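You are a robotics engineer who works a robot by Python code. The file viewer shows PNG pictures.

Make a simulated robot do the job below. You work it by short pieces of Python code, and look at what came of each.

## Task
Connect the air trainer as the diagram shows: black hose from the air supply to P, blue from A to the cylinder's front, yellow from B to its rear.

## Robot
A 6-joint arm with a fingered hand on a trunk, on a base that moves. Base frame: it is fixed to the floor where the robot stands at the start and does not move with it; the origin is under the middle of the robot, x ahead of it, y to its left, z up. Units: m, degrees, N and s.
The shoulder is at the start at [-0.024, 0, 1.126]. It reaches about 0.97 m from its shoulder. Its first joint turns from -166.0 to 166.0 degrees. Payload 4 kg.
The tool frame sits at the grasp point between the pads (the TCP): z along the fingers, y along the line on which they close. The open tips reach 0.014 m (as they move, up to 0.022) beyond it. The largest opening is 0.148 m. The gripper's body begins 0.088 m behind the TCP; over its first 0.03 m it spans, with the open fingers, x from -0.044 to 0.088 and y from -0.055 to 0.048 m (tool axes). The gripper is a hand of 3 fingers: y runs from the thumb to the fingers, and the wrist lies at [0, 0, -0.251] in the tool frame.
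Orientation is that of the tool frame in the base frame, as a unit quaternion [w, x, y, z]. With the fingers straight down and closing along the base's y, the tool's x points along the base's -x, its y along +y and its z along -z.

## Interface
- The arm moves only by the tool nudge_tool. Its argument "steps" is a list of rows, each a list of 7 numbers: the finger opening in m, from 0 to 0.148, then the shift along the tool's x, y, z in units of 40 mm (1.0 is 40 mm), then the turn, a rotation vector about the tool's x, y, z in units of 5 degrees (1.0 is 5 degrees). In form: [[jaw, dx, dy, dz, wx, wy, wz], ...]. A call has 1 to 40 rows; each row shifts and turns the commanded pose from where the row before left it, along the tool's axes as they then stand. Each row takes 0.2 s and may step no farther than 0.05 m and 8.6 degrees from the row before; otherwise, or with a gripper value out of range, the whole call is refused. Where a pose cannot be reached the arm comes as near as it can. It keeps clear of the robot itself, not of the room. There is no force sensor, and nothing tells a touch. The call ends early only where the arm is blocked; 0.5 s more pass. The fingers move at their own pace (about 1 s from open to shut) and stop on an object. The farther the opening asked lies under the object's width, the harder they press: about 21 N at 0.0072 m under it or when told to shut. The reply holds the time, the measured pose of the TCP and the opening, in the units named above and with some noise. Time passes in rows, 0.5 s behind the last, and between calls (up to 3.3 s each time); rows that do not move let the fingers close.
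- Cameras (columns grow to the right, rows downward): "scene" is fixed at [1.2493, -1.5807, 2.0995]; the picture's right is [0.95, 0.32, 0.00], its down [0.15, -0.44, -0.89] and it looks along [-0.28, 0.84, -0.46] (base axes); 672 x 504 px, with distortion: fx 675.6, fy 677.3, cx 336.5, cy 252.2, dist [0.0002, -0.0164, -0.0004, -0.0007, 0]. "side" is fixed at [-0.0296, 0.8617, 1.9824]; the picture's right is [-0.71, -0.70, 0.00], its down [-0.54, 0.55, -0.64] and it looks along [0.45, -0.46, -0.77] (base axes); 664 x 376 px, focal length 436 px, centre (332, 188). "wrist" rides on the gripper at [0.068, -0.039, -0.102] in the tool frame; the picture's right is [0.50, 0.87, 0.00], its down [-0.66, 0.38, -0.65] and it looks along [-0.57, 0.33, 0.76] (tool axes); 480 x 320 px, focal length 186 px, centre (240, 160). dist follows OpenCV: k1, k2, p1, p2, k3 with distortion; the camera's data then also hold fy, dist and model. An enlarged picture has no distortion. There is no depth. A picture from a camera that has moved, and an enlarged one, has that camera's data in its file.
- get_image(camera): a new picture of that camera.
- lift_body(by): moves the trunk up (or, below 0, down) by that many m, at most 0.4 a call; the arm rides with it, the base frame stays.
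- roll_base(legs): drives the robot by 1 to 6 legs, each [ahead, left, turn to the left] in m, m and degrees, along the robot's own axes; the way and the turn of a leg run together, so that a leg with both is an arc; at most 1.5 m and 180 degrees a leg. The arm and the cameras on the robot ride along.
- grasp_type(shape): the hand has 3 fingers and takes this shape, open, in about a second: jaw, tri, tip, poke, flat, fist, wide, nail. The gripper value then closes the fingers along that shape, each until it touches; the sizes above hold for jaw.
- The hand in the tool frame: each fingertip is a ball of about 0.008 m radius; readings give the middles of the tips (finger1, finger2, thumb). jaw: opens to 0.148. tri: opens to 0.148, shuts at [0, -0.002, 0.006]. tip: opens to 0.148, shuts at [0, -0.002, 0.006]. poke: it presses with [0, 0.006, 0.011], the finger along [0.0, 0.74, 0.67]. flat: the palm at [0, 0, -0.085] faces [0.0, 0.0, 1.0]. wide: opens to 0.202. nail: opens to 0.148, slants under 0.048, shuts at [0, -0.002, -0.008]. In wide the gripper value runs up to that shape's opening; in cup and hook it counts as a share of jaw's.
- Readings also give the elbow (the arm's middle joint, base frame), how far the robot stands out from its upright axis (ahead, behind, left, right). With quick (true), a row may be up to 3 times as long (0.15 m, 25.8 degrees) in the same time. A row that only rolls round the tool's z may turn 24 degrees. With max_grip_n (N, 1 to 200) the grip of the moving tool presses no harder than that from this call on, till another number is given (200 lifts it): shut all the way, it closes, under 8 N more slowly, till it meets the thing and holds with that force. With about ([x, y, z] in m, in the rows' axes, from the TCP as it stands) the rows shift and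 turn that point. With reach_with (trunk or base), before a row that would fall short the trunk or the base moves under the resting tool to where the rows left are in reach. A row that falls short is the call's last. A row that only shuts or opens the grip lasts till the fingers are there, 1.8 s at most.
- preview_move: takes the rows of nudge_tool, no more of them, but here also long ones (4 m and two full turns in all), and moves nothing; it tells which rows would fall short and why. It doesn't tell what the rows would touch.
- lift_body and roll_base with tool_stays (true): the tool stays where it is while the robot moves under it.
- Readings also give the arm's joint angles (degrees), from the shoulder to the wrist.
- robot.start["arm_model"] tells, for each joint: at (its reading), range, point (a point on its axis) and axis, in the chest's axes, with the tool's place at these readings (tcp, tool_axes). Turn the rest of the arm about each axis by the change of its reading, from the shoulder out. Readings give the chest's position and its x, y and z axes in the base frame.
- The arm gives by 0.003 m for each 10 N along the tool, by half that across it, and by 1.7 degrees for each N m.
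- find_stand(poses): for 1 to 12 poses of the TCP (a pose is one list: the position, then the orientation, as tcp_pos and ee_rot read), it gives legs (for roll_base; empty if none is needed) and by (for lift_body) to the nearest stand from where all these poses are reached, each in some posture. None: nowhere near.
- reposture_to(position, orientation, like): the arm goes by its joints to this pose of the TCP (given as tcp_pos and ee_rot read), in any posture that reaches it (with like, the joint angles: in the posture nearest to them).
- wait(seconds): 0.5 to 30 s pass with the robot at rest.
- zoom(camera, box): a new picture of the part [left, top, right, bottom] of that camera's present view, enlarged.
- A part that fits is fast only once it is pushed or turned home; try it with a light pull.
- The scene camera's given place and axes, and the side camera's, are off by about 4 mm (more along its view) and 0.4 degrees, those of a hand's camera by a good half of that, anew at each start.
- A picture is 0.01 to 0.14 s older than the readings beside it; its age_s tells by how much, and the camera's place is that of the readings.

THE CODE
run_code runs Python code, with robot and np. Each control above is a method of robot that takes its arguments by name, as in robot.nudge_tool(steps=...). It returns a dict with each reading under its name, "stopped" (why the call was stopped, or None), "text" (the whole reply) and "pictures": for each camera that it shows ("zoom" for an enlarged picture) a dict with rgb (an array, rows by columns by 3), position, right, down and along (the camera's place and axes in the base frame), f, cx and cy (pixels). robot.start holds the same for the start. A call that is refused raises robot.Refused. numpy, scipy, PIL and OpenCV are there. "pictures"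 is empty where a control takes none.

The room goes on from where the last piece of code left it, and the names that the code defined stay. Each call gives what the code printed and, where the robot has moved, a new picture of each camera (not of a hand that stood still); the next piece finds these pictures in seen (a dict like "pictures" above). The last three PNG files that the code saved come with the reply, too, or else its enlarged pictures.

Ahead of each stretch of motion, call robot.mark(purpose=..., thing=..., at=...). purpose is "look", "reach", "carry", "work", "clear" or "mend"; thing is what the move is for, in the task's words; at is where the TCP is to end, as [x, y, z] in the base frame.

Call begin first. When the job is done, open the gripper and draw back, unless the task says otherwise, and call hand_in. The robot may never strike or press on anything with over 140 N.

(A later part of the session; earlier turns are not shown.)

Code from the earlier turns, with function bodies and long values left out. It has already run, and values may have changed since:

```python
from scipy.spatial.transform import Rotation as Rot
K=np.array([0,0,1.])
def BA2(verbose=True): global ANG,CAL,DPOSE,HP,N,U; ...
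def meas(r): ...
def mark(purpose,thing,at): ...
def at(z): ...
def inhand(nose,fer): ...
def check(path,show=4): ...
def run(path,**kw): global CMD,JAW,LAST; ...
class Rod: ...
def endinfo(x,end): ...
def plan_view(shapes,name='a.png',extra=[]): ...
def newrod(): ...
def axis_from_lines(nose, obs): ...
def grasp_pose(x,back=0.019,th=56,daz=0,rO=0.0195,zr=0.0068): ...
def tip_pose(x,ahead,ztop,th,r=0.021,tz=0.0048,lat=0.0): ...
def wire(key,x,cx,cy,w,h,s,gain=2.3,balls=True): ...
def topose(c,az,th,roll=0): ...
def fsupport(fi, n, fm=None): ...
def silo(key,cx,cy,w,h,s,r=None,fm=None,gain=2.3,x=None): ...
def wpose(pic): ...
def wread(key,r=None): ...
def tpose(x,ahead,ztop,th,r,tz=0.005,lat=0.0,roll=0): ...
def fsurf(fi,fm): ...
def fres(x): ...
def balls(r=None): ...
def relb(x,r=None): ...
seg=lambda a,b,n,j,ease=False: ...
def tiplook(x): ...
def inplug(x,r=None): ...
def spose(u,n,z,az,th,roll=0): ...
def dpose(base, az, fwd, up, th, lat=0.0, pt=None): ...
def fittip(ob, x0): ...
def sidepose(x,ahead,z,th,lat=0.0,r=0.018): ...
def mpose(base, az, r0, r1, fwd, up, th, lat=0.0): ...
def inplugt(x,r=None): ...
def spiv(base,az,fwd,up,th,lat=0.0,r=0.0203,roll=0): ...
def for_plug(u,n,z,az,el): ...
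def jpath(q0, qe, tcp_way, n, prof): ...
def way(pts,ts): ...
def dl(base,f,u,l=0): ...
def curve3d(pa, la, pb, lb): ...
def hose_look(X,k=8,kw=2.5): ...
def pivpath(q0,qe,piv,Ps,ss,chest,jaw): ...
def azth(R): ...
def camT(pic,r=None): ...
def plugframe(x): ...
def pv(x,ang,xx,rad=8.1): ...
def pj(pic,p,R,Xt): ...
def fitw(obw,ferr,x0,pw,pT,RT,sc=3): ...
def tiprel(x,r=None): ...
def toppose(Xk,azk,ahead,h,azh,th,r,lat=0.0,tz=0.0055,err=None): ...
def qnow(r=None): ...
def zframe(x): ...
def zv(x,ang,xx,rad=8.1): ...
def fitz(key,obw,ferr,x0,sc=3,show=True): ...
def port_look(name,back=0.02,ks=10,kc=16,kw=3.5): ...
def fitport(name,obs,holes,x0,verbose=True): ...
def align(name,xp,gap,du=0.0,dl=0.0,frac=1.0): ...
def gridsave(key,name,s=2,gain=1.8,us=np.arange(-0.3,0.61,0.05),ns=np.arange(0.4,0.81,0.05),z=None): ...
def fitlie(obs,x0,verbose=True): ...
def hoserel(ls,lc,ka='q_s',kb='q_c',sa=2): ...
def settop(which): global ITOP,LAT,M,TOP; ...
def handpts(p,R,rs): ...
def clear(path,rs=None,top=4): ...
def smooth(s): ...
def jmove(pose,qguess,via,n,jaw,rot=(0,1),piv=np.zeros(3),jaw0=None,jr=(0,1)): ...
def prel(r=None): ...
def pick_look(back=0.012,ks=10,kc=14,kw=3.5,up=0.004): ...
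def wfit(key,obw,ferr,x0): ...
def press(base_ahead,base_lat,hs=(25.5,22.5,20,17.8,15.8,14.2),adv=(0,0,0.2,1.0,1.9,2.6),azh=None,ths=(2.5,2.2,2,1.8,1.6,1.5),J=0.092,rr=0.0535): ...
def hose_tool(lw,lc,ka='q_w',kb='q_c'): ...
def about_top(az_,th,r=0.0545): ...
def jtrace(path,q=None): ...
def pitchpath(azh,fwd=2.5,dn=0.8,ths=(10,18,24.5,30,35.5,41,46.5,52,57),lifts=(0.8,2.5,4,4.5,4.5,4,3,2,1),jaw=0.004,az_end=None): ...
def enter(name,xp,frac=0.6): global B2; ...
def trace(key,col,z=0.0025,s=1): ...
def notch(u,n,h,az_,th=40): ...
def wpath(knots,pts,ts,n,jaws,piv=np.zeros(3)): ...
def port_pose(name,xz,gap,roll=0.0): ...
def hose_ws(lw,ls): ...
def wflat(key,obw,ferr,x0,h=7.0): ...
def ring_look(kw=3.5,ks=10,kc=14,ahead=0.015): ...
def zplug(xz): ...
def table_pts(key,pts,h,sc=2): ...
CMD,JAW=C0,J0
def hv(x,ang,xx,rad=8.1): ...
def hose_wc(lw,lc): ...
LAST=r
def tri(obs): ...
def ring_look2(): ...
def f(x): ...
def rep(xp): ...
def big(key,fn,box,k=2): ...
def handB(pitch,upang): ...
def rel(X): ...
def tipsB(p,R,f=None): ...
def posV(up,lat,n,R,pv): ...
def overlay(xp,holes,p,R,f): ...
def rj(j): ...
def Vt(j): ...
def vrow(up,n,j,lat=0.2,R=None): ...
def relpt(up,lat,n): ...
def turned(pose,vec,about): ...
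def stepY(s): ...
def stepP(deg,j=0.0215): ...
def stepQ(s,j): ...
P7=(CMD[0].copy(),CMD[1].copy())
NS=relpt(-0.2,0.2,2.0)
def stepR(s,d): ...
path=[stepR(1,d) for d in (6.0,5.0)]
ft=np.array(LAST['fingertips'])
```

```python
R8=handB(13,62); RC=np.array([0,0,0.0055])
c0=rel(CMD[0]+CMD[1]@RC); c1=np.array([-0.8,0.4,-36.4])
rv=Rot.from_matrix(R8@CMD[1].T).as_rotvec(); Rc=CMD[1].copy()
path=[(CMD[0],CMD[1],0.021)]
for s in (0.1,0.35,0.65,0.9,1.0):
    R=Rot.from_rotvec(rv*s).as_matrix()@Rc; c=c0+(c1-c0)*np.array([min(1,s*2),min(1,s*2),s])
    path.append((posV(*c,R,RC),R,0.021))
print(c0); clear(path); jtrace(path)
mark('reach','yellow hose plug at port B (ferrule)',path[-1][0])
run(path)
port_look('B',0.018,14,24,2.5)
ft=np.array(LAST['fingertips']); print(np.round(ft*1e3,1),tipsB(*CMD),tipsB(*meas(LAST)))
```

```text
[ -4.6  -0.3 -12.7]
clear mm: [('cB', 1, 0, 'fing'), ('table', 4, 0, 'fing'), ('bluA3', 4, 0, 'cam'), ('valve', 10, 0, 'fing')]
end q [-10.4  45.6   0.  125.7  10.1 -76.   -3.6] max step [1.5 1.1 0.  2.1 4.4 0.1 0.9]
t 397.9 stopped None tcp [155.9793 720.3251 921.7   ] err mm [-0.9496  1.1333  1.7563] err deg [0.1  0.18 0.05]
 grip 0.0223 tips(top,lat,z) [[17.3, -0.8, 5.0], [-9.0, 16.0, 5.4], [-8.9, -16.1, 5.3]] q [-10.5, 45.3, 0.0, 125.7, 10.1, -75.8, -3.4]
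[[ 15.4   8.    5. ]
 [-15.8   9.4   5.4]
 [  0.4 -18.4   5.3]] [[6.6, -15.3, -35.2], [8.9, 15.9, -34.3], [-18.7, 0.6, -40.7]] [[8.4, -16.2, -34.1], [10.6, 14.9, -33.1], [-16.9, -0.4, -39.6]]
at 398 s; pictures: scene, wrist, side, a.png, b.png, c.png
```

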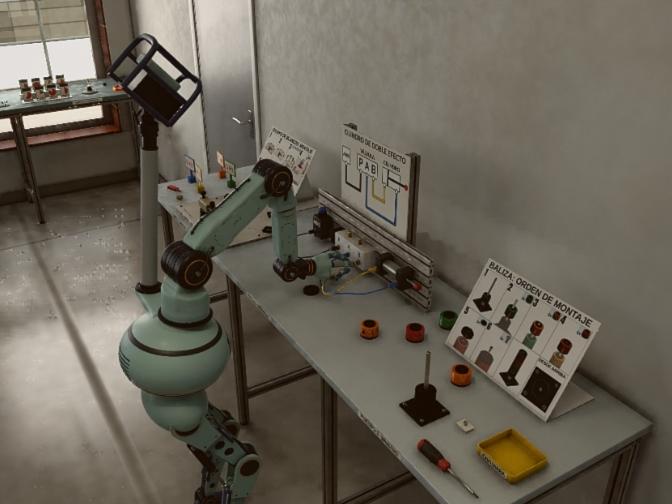

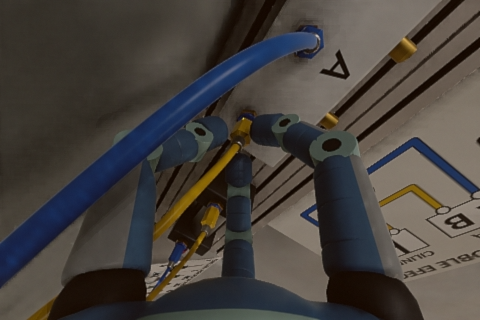

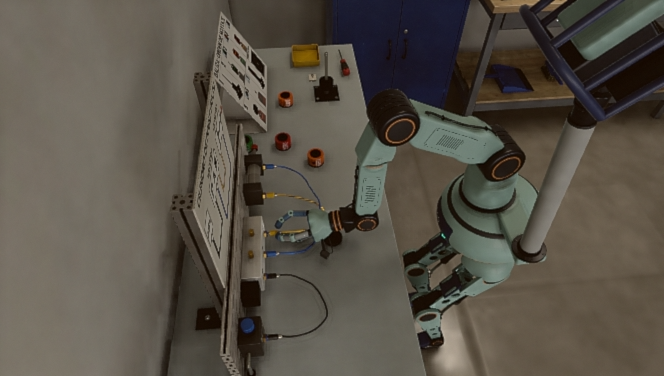

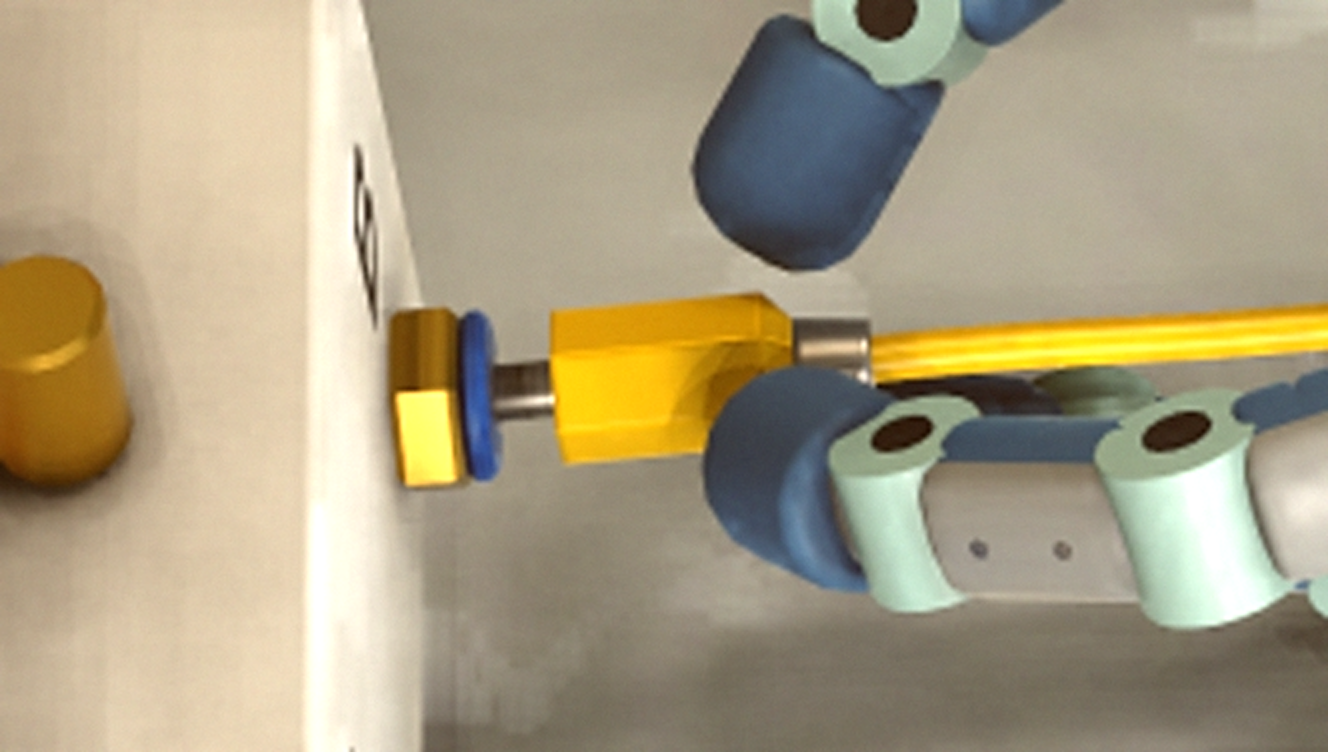

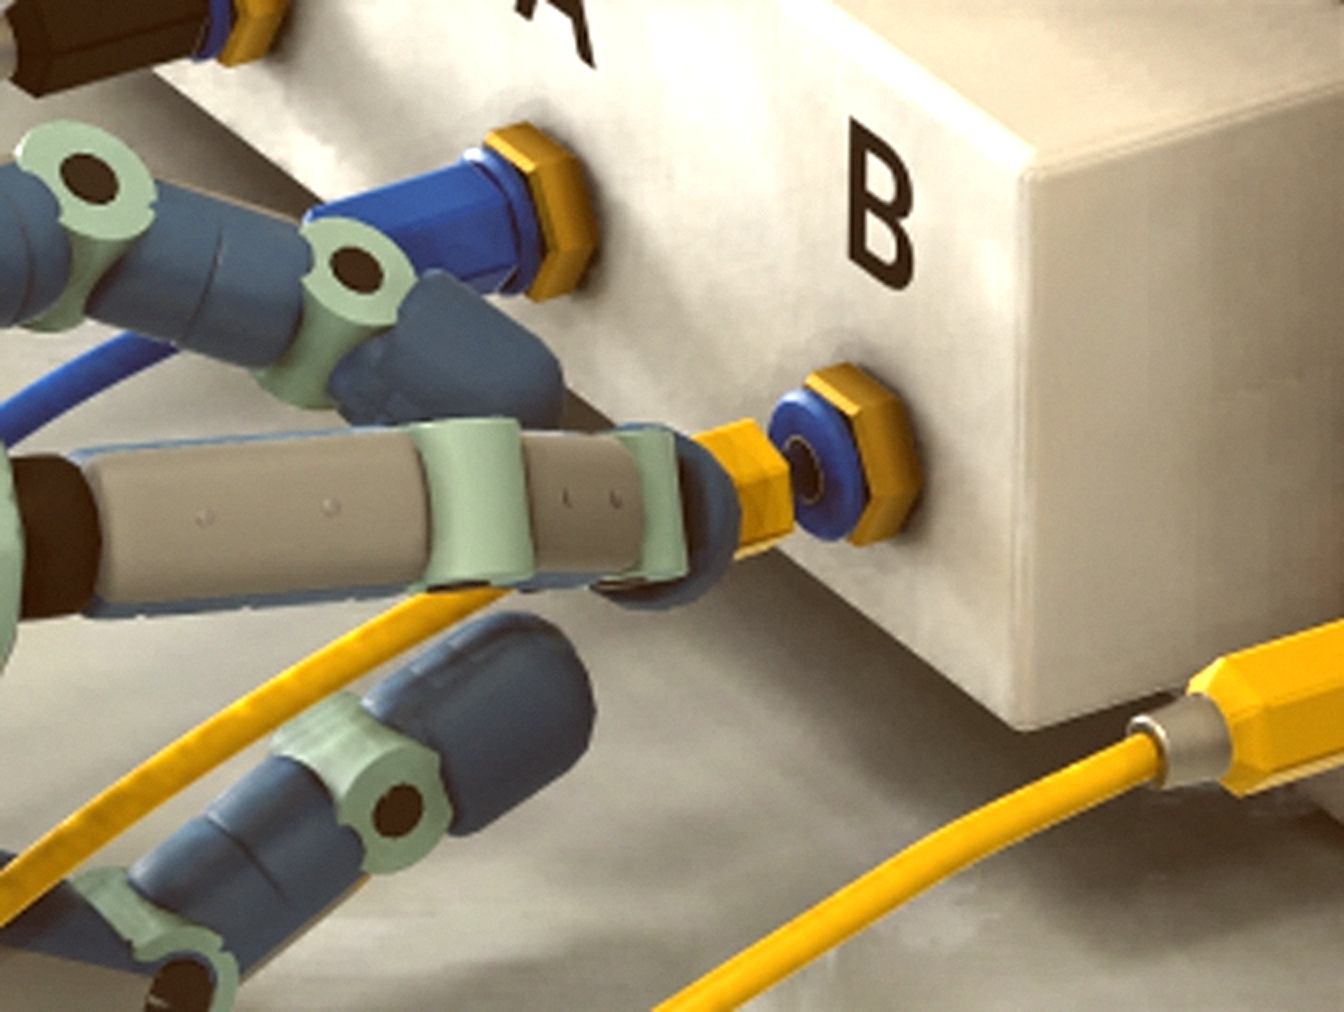

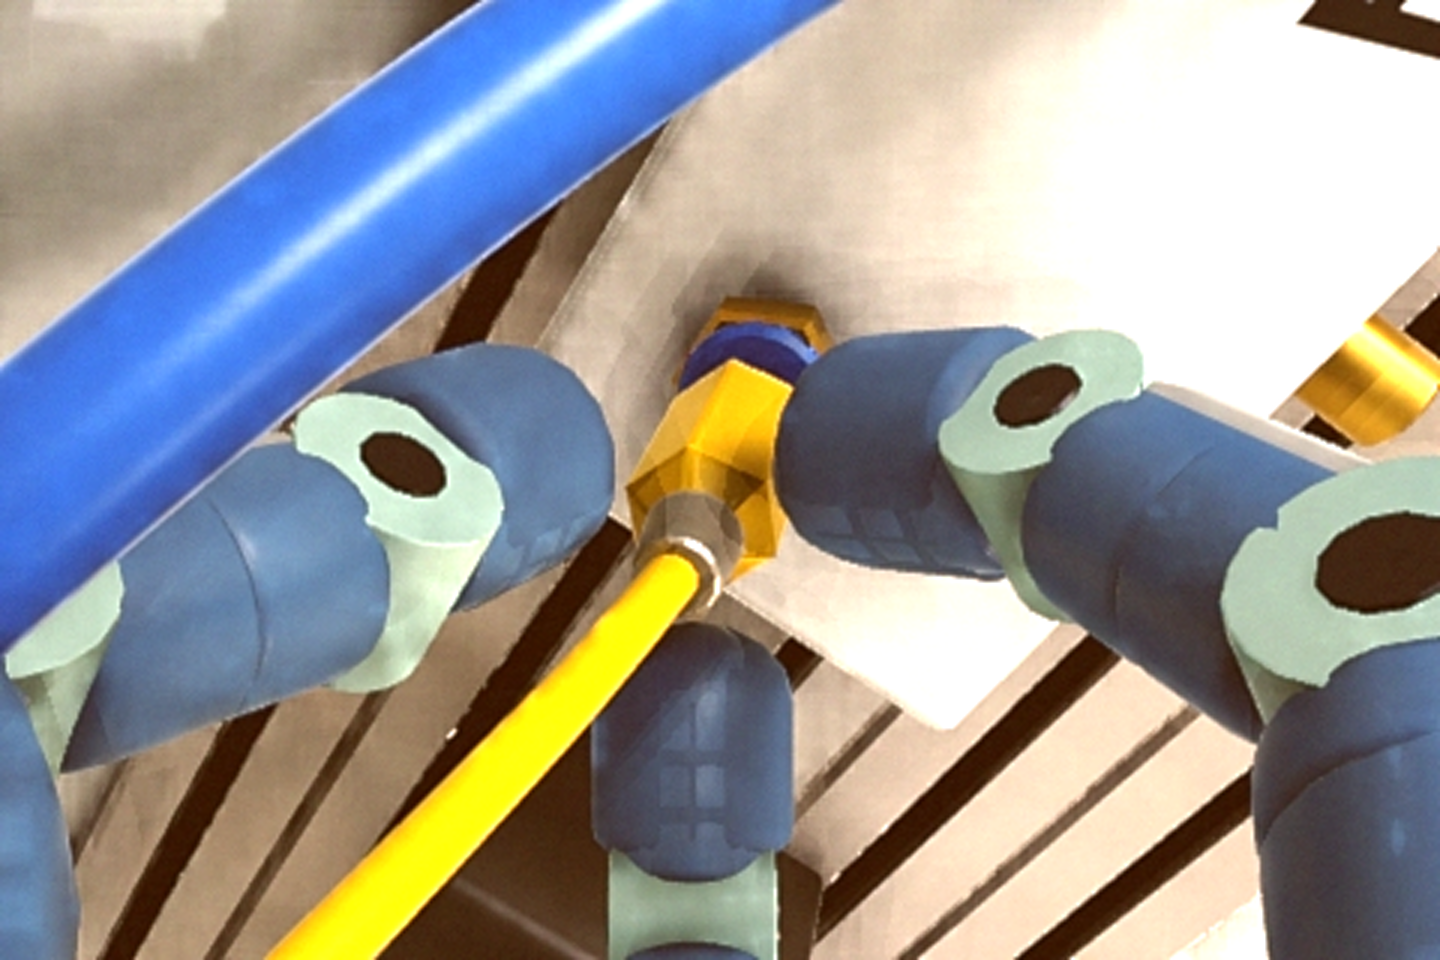

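```python
P8=(CMD[0]-N*0.0006,CMD[1].copy())
mark('reach','yellow hose plug at port B (ferrule)',P8[0])
run([(P8[0],P8[1],0.012),(P8[0],P8[1],0.0)],max_grip_n=10)
port_look('B',0.018,14,24,2.5)
ft=np.array(LAST['fingertips']); print(np.round(ft*1e3,1),tipsB(*CMD),tipsB(*meas(LAST)))
```

```text
t 399.7 stopped None tcp [157.2083 719.0061 922.7   ] err mm [0.2794 0.4143 2.7563] err deg [0.17 0.2  0.02]
 grip 0.0065 tips(top,lat,z) [[9.7, -0.5, 4.5], [-5.3, 10.3, 6.0], [-4.9, -8.6, 5.6]] q [-10.5, 45.4, 0.0, 125.8, 10.1, -76.0, -3.4]
[[ 8.7  4.4  4.5]
 [-9.7  6.3  6. ]
 [ 0.1 -9.9  5.6]] [[3.4, -8.4, -37.1], [5.6, 9.9, -35.0], [-10.5, 0.6, -39.1]] [[6.2, -8.2, -36.7], [8.3, 10.2, -34.6], [-7.7, 0.9, -38.7]]
at 400 s; pictures: scene, wrist, side, a.png, b.png, c.png
```

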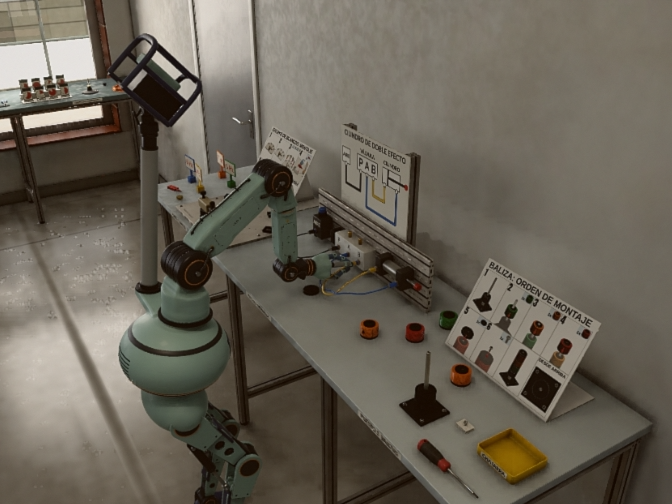

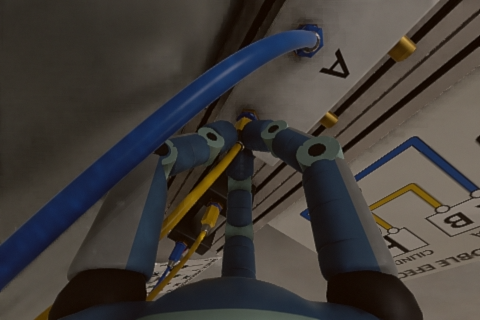

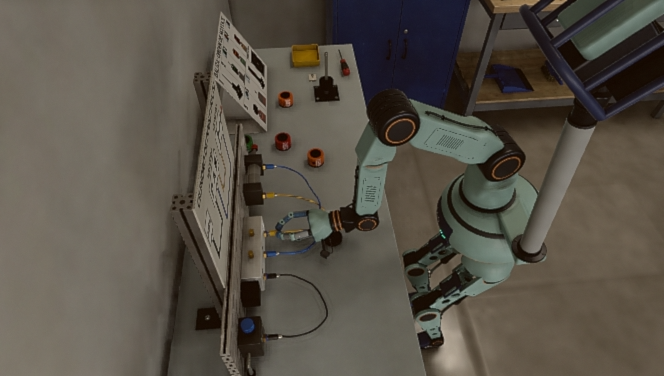

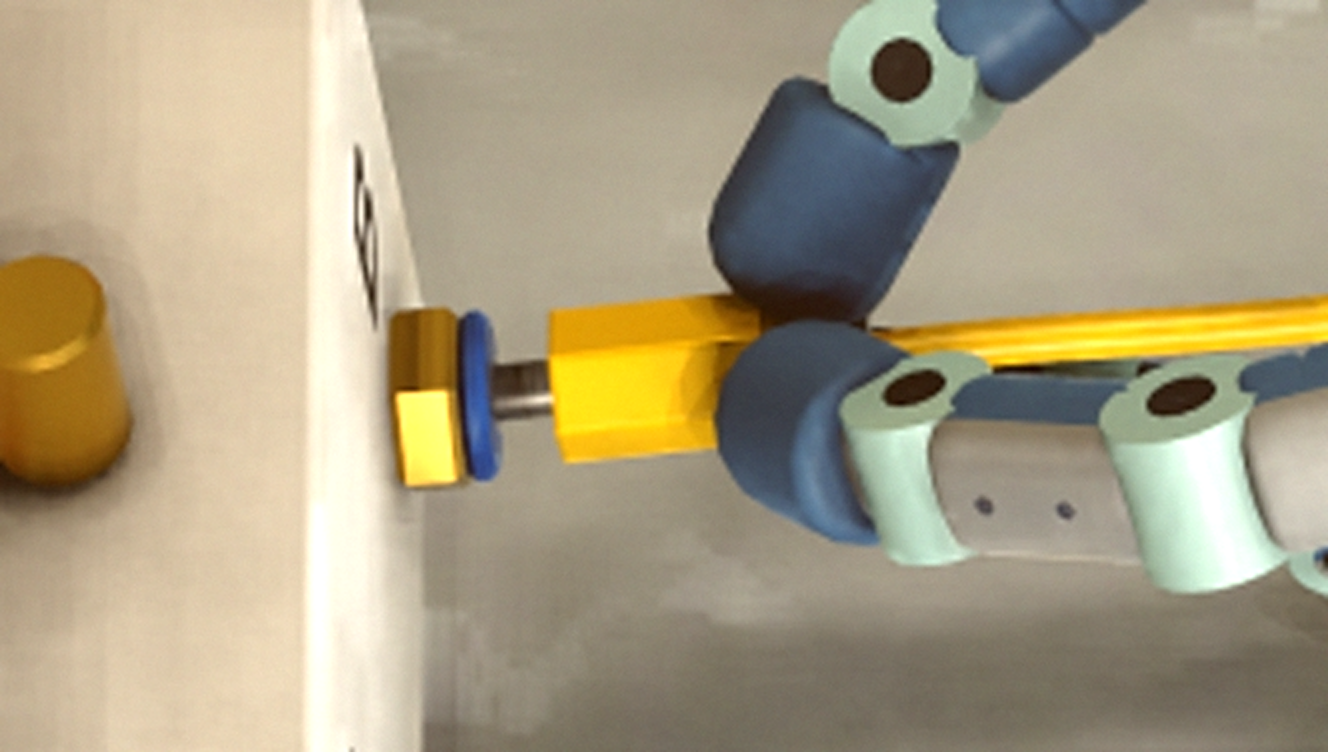

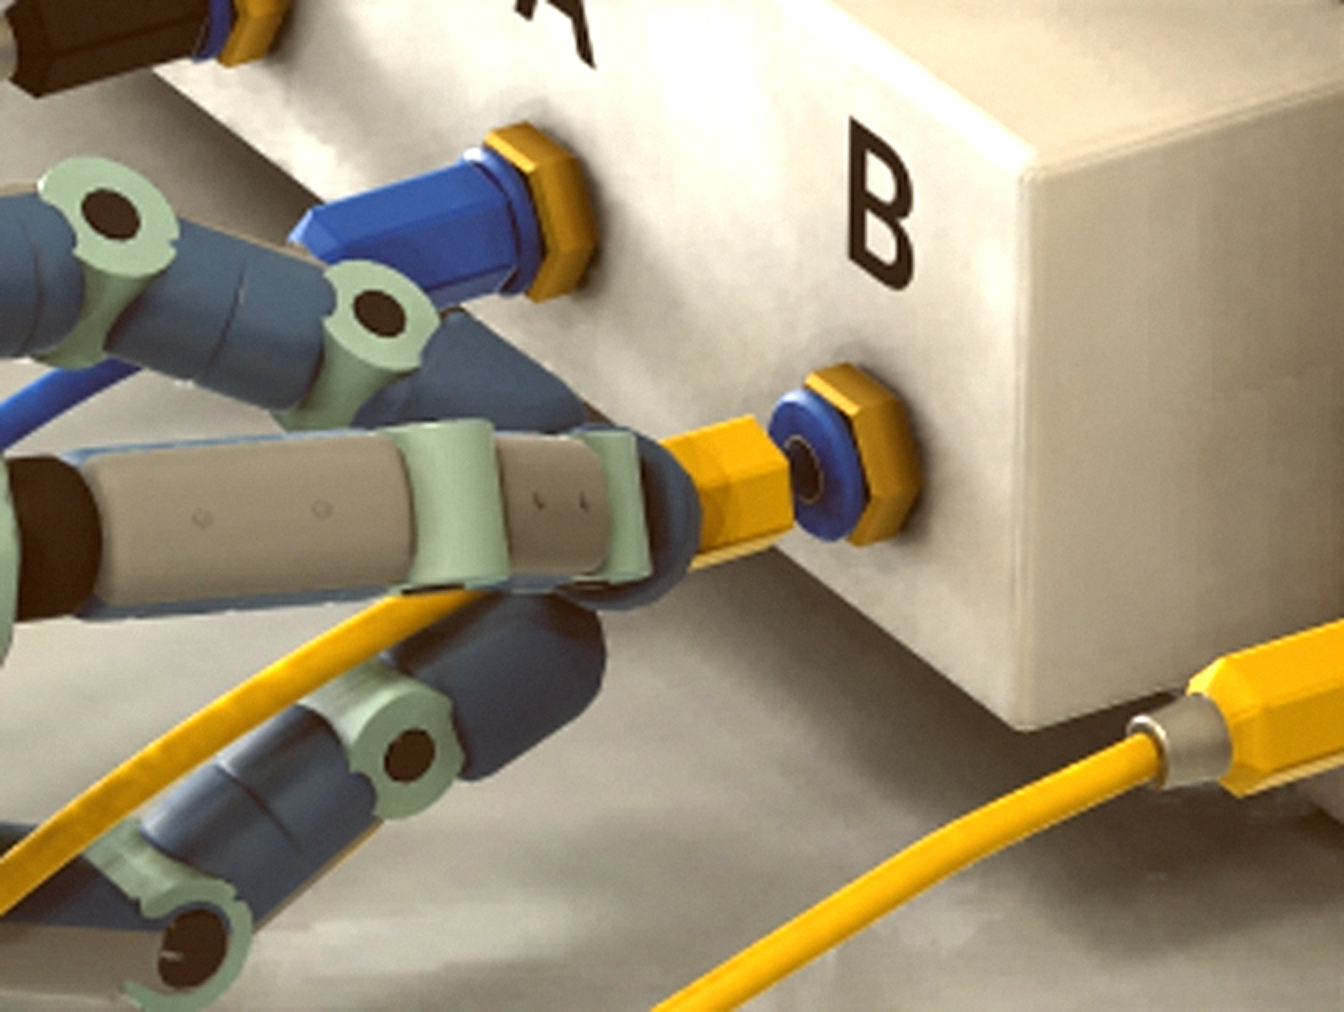

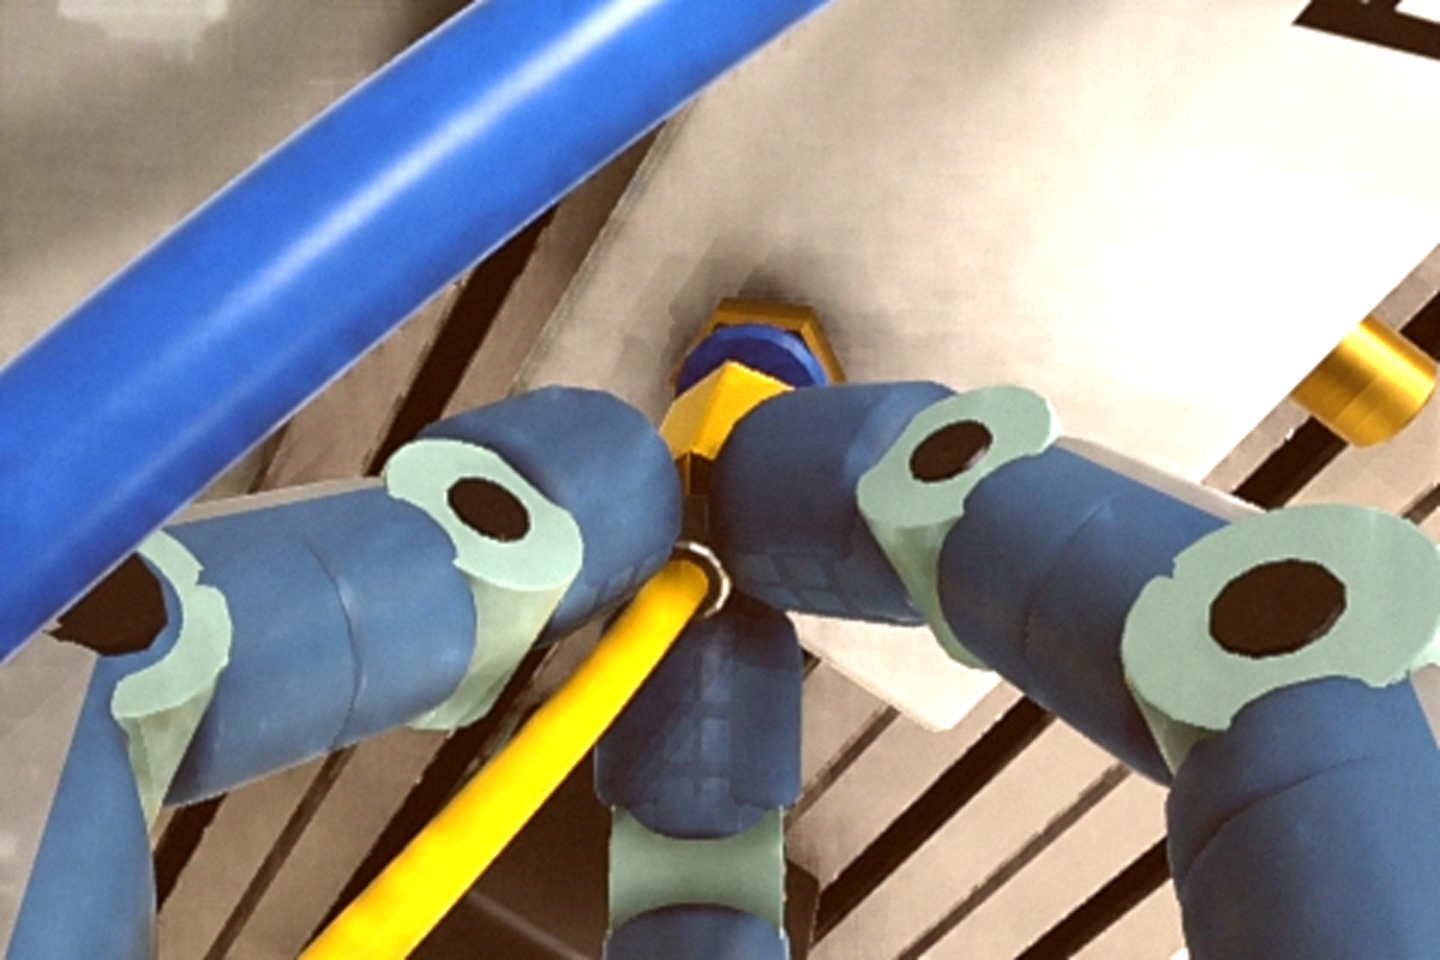

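```python
path=[(P8[0]+N*d*1e-3,P8[1],0.0) for d in (0.8,3,6,9,11.8,13.5,14.3)]
mark('work','yellow hose plug into port B',P8[0]+N*0.0063)
run(path,max_grip_n=14)
port_look('B',0.018,14,24,2.5)
ft=np.array(LAST['fingertips']); print(np.round(ft*1e3,1),tipsB(*CMD),tipsB(*meas(LAST)))
```

```text
t 401.1 stopped None tcp [156.9534 727.1237 922.7   ] err mm [ 0.0245 -5.7681  2.7563] err deg [ 0.2   0.12 -0.04]
 grip 0.0064 tips(top,lat,z) [[9.3, -1.3, 5.2], [-2.5, 9.8, 4.3], [-4.9, -8.6, 5.6]] q [-10.3, 45.6, 0.0, 124.1, 10.0, -74.4, -3.7]
[[ 8.7  3.5  5.2]
 [-7.1  7.2  4.3]
 [ 0.1 -9.9  5.6]] [[2.4, -8.4, -22.3], [6.7, 7.2, -22.2], [-10.5, 0.6, -24.8]] [[5.2, -8.4, -28.0], [9.5, 7.3, -28.0], [-7.7, 0.7, -30.6]]
at 401 s; pictures: scene, wrist, side, a.png, b.png, c.png
```

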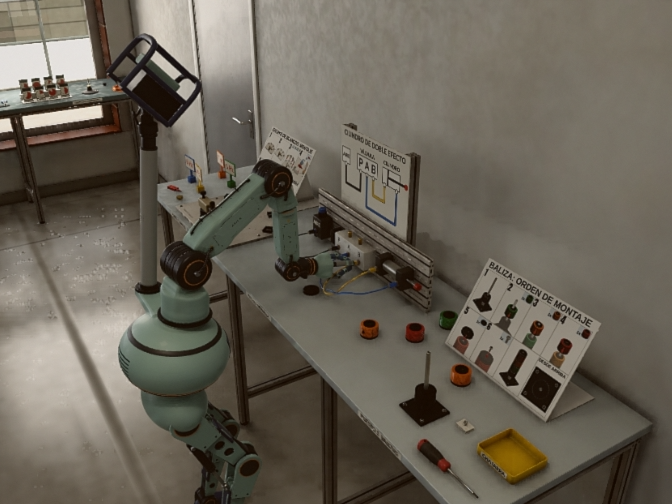

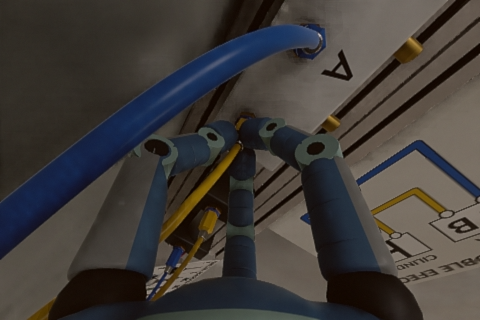

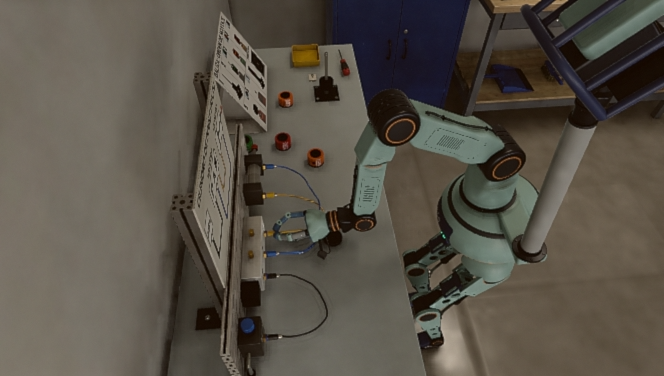

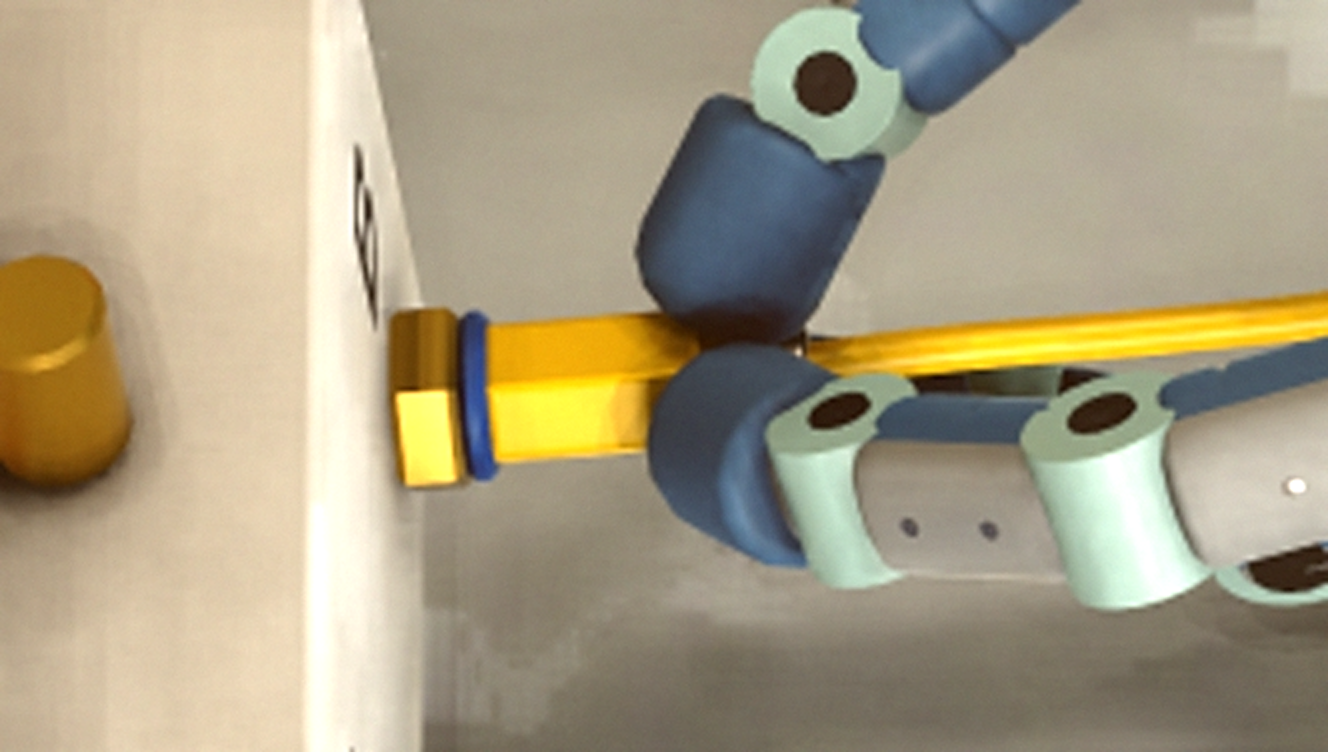

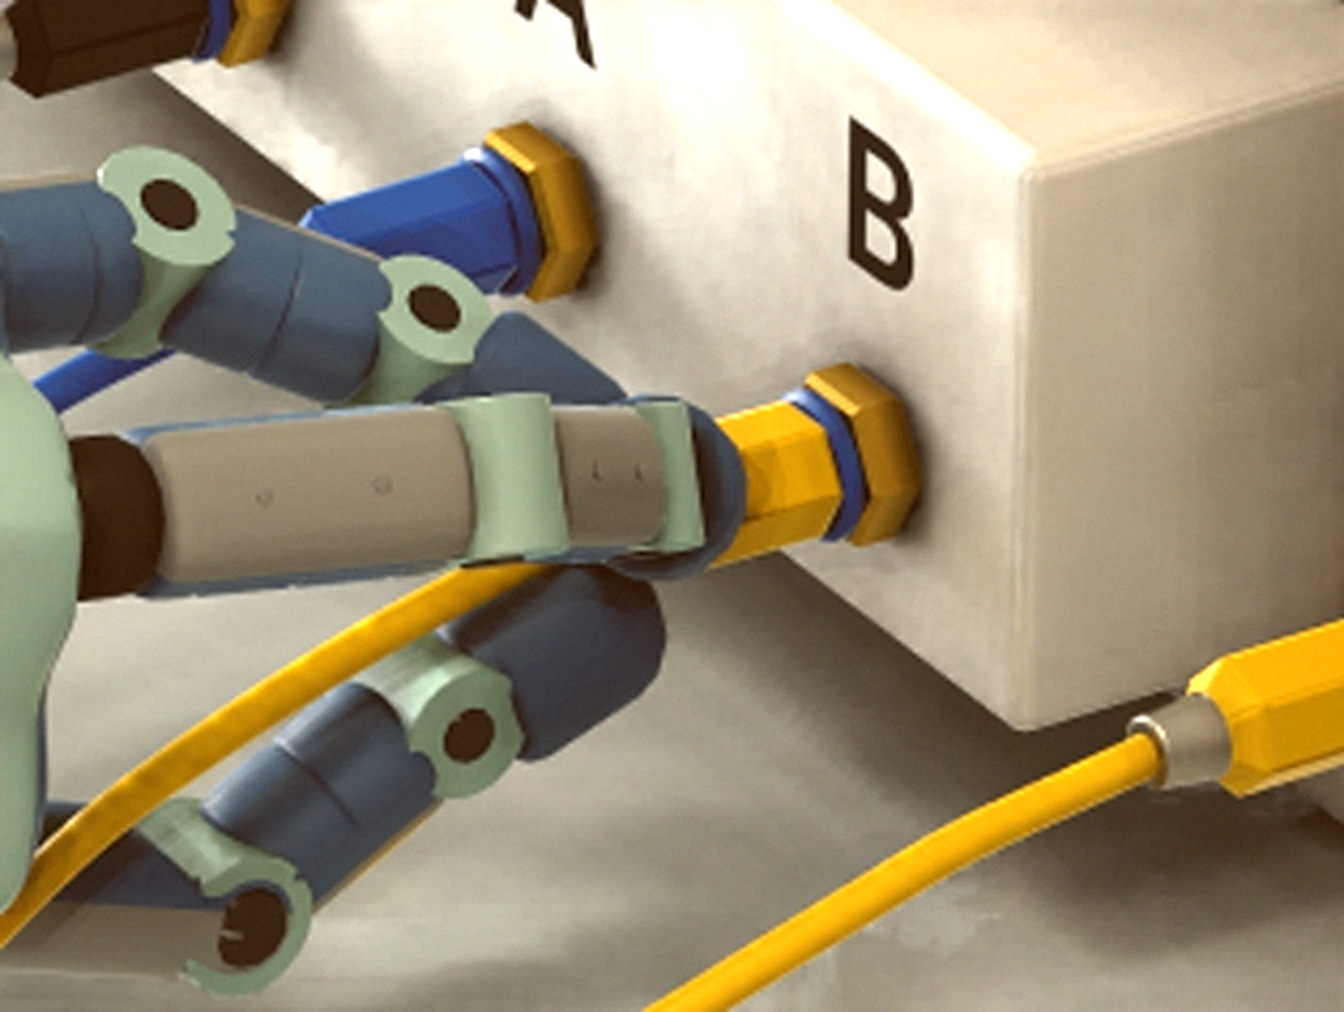

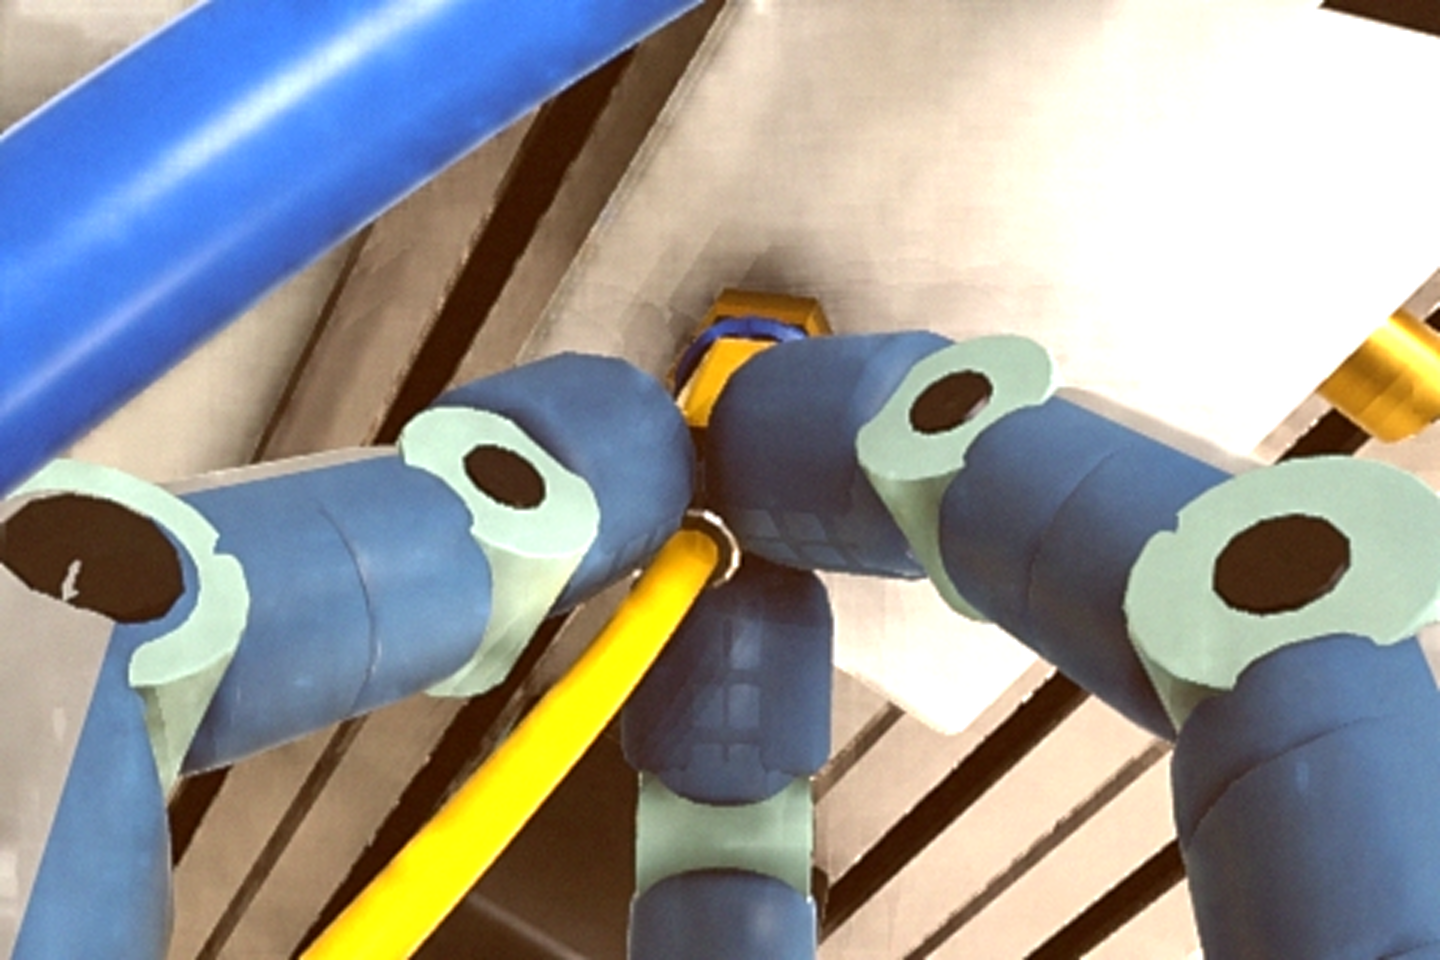

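```python
path=[(P8[0]+N*d*1e-3,P8[1],0.0) for d in (12,8.5,5.6,4.0)]
mark('work','yellow hose plug in port B (pull check)',P8[0]+N*0.0063)
run(path)
port_look('B',0.018,14,24,2.5)
```

```text
t 402.4 stopped None tcp [156.6971 725.869  921.7   ] err mm [-0.2317  3.2772  1.7563] err deg [0.17 0.2  0.02]
 grip 0.0056 tips(top,lat,z) [[10.0, -1.9, 4.9], [-2.5, 9.8, 4.3], [-4.9, -8.6, 5.6]] q [-10.3, 45.5, 0.0, 124.7, 10.0, -75.1, -3.6]
at 402 s; pictures: scene, wrist, side, a.png, b.png, c.png
```

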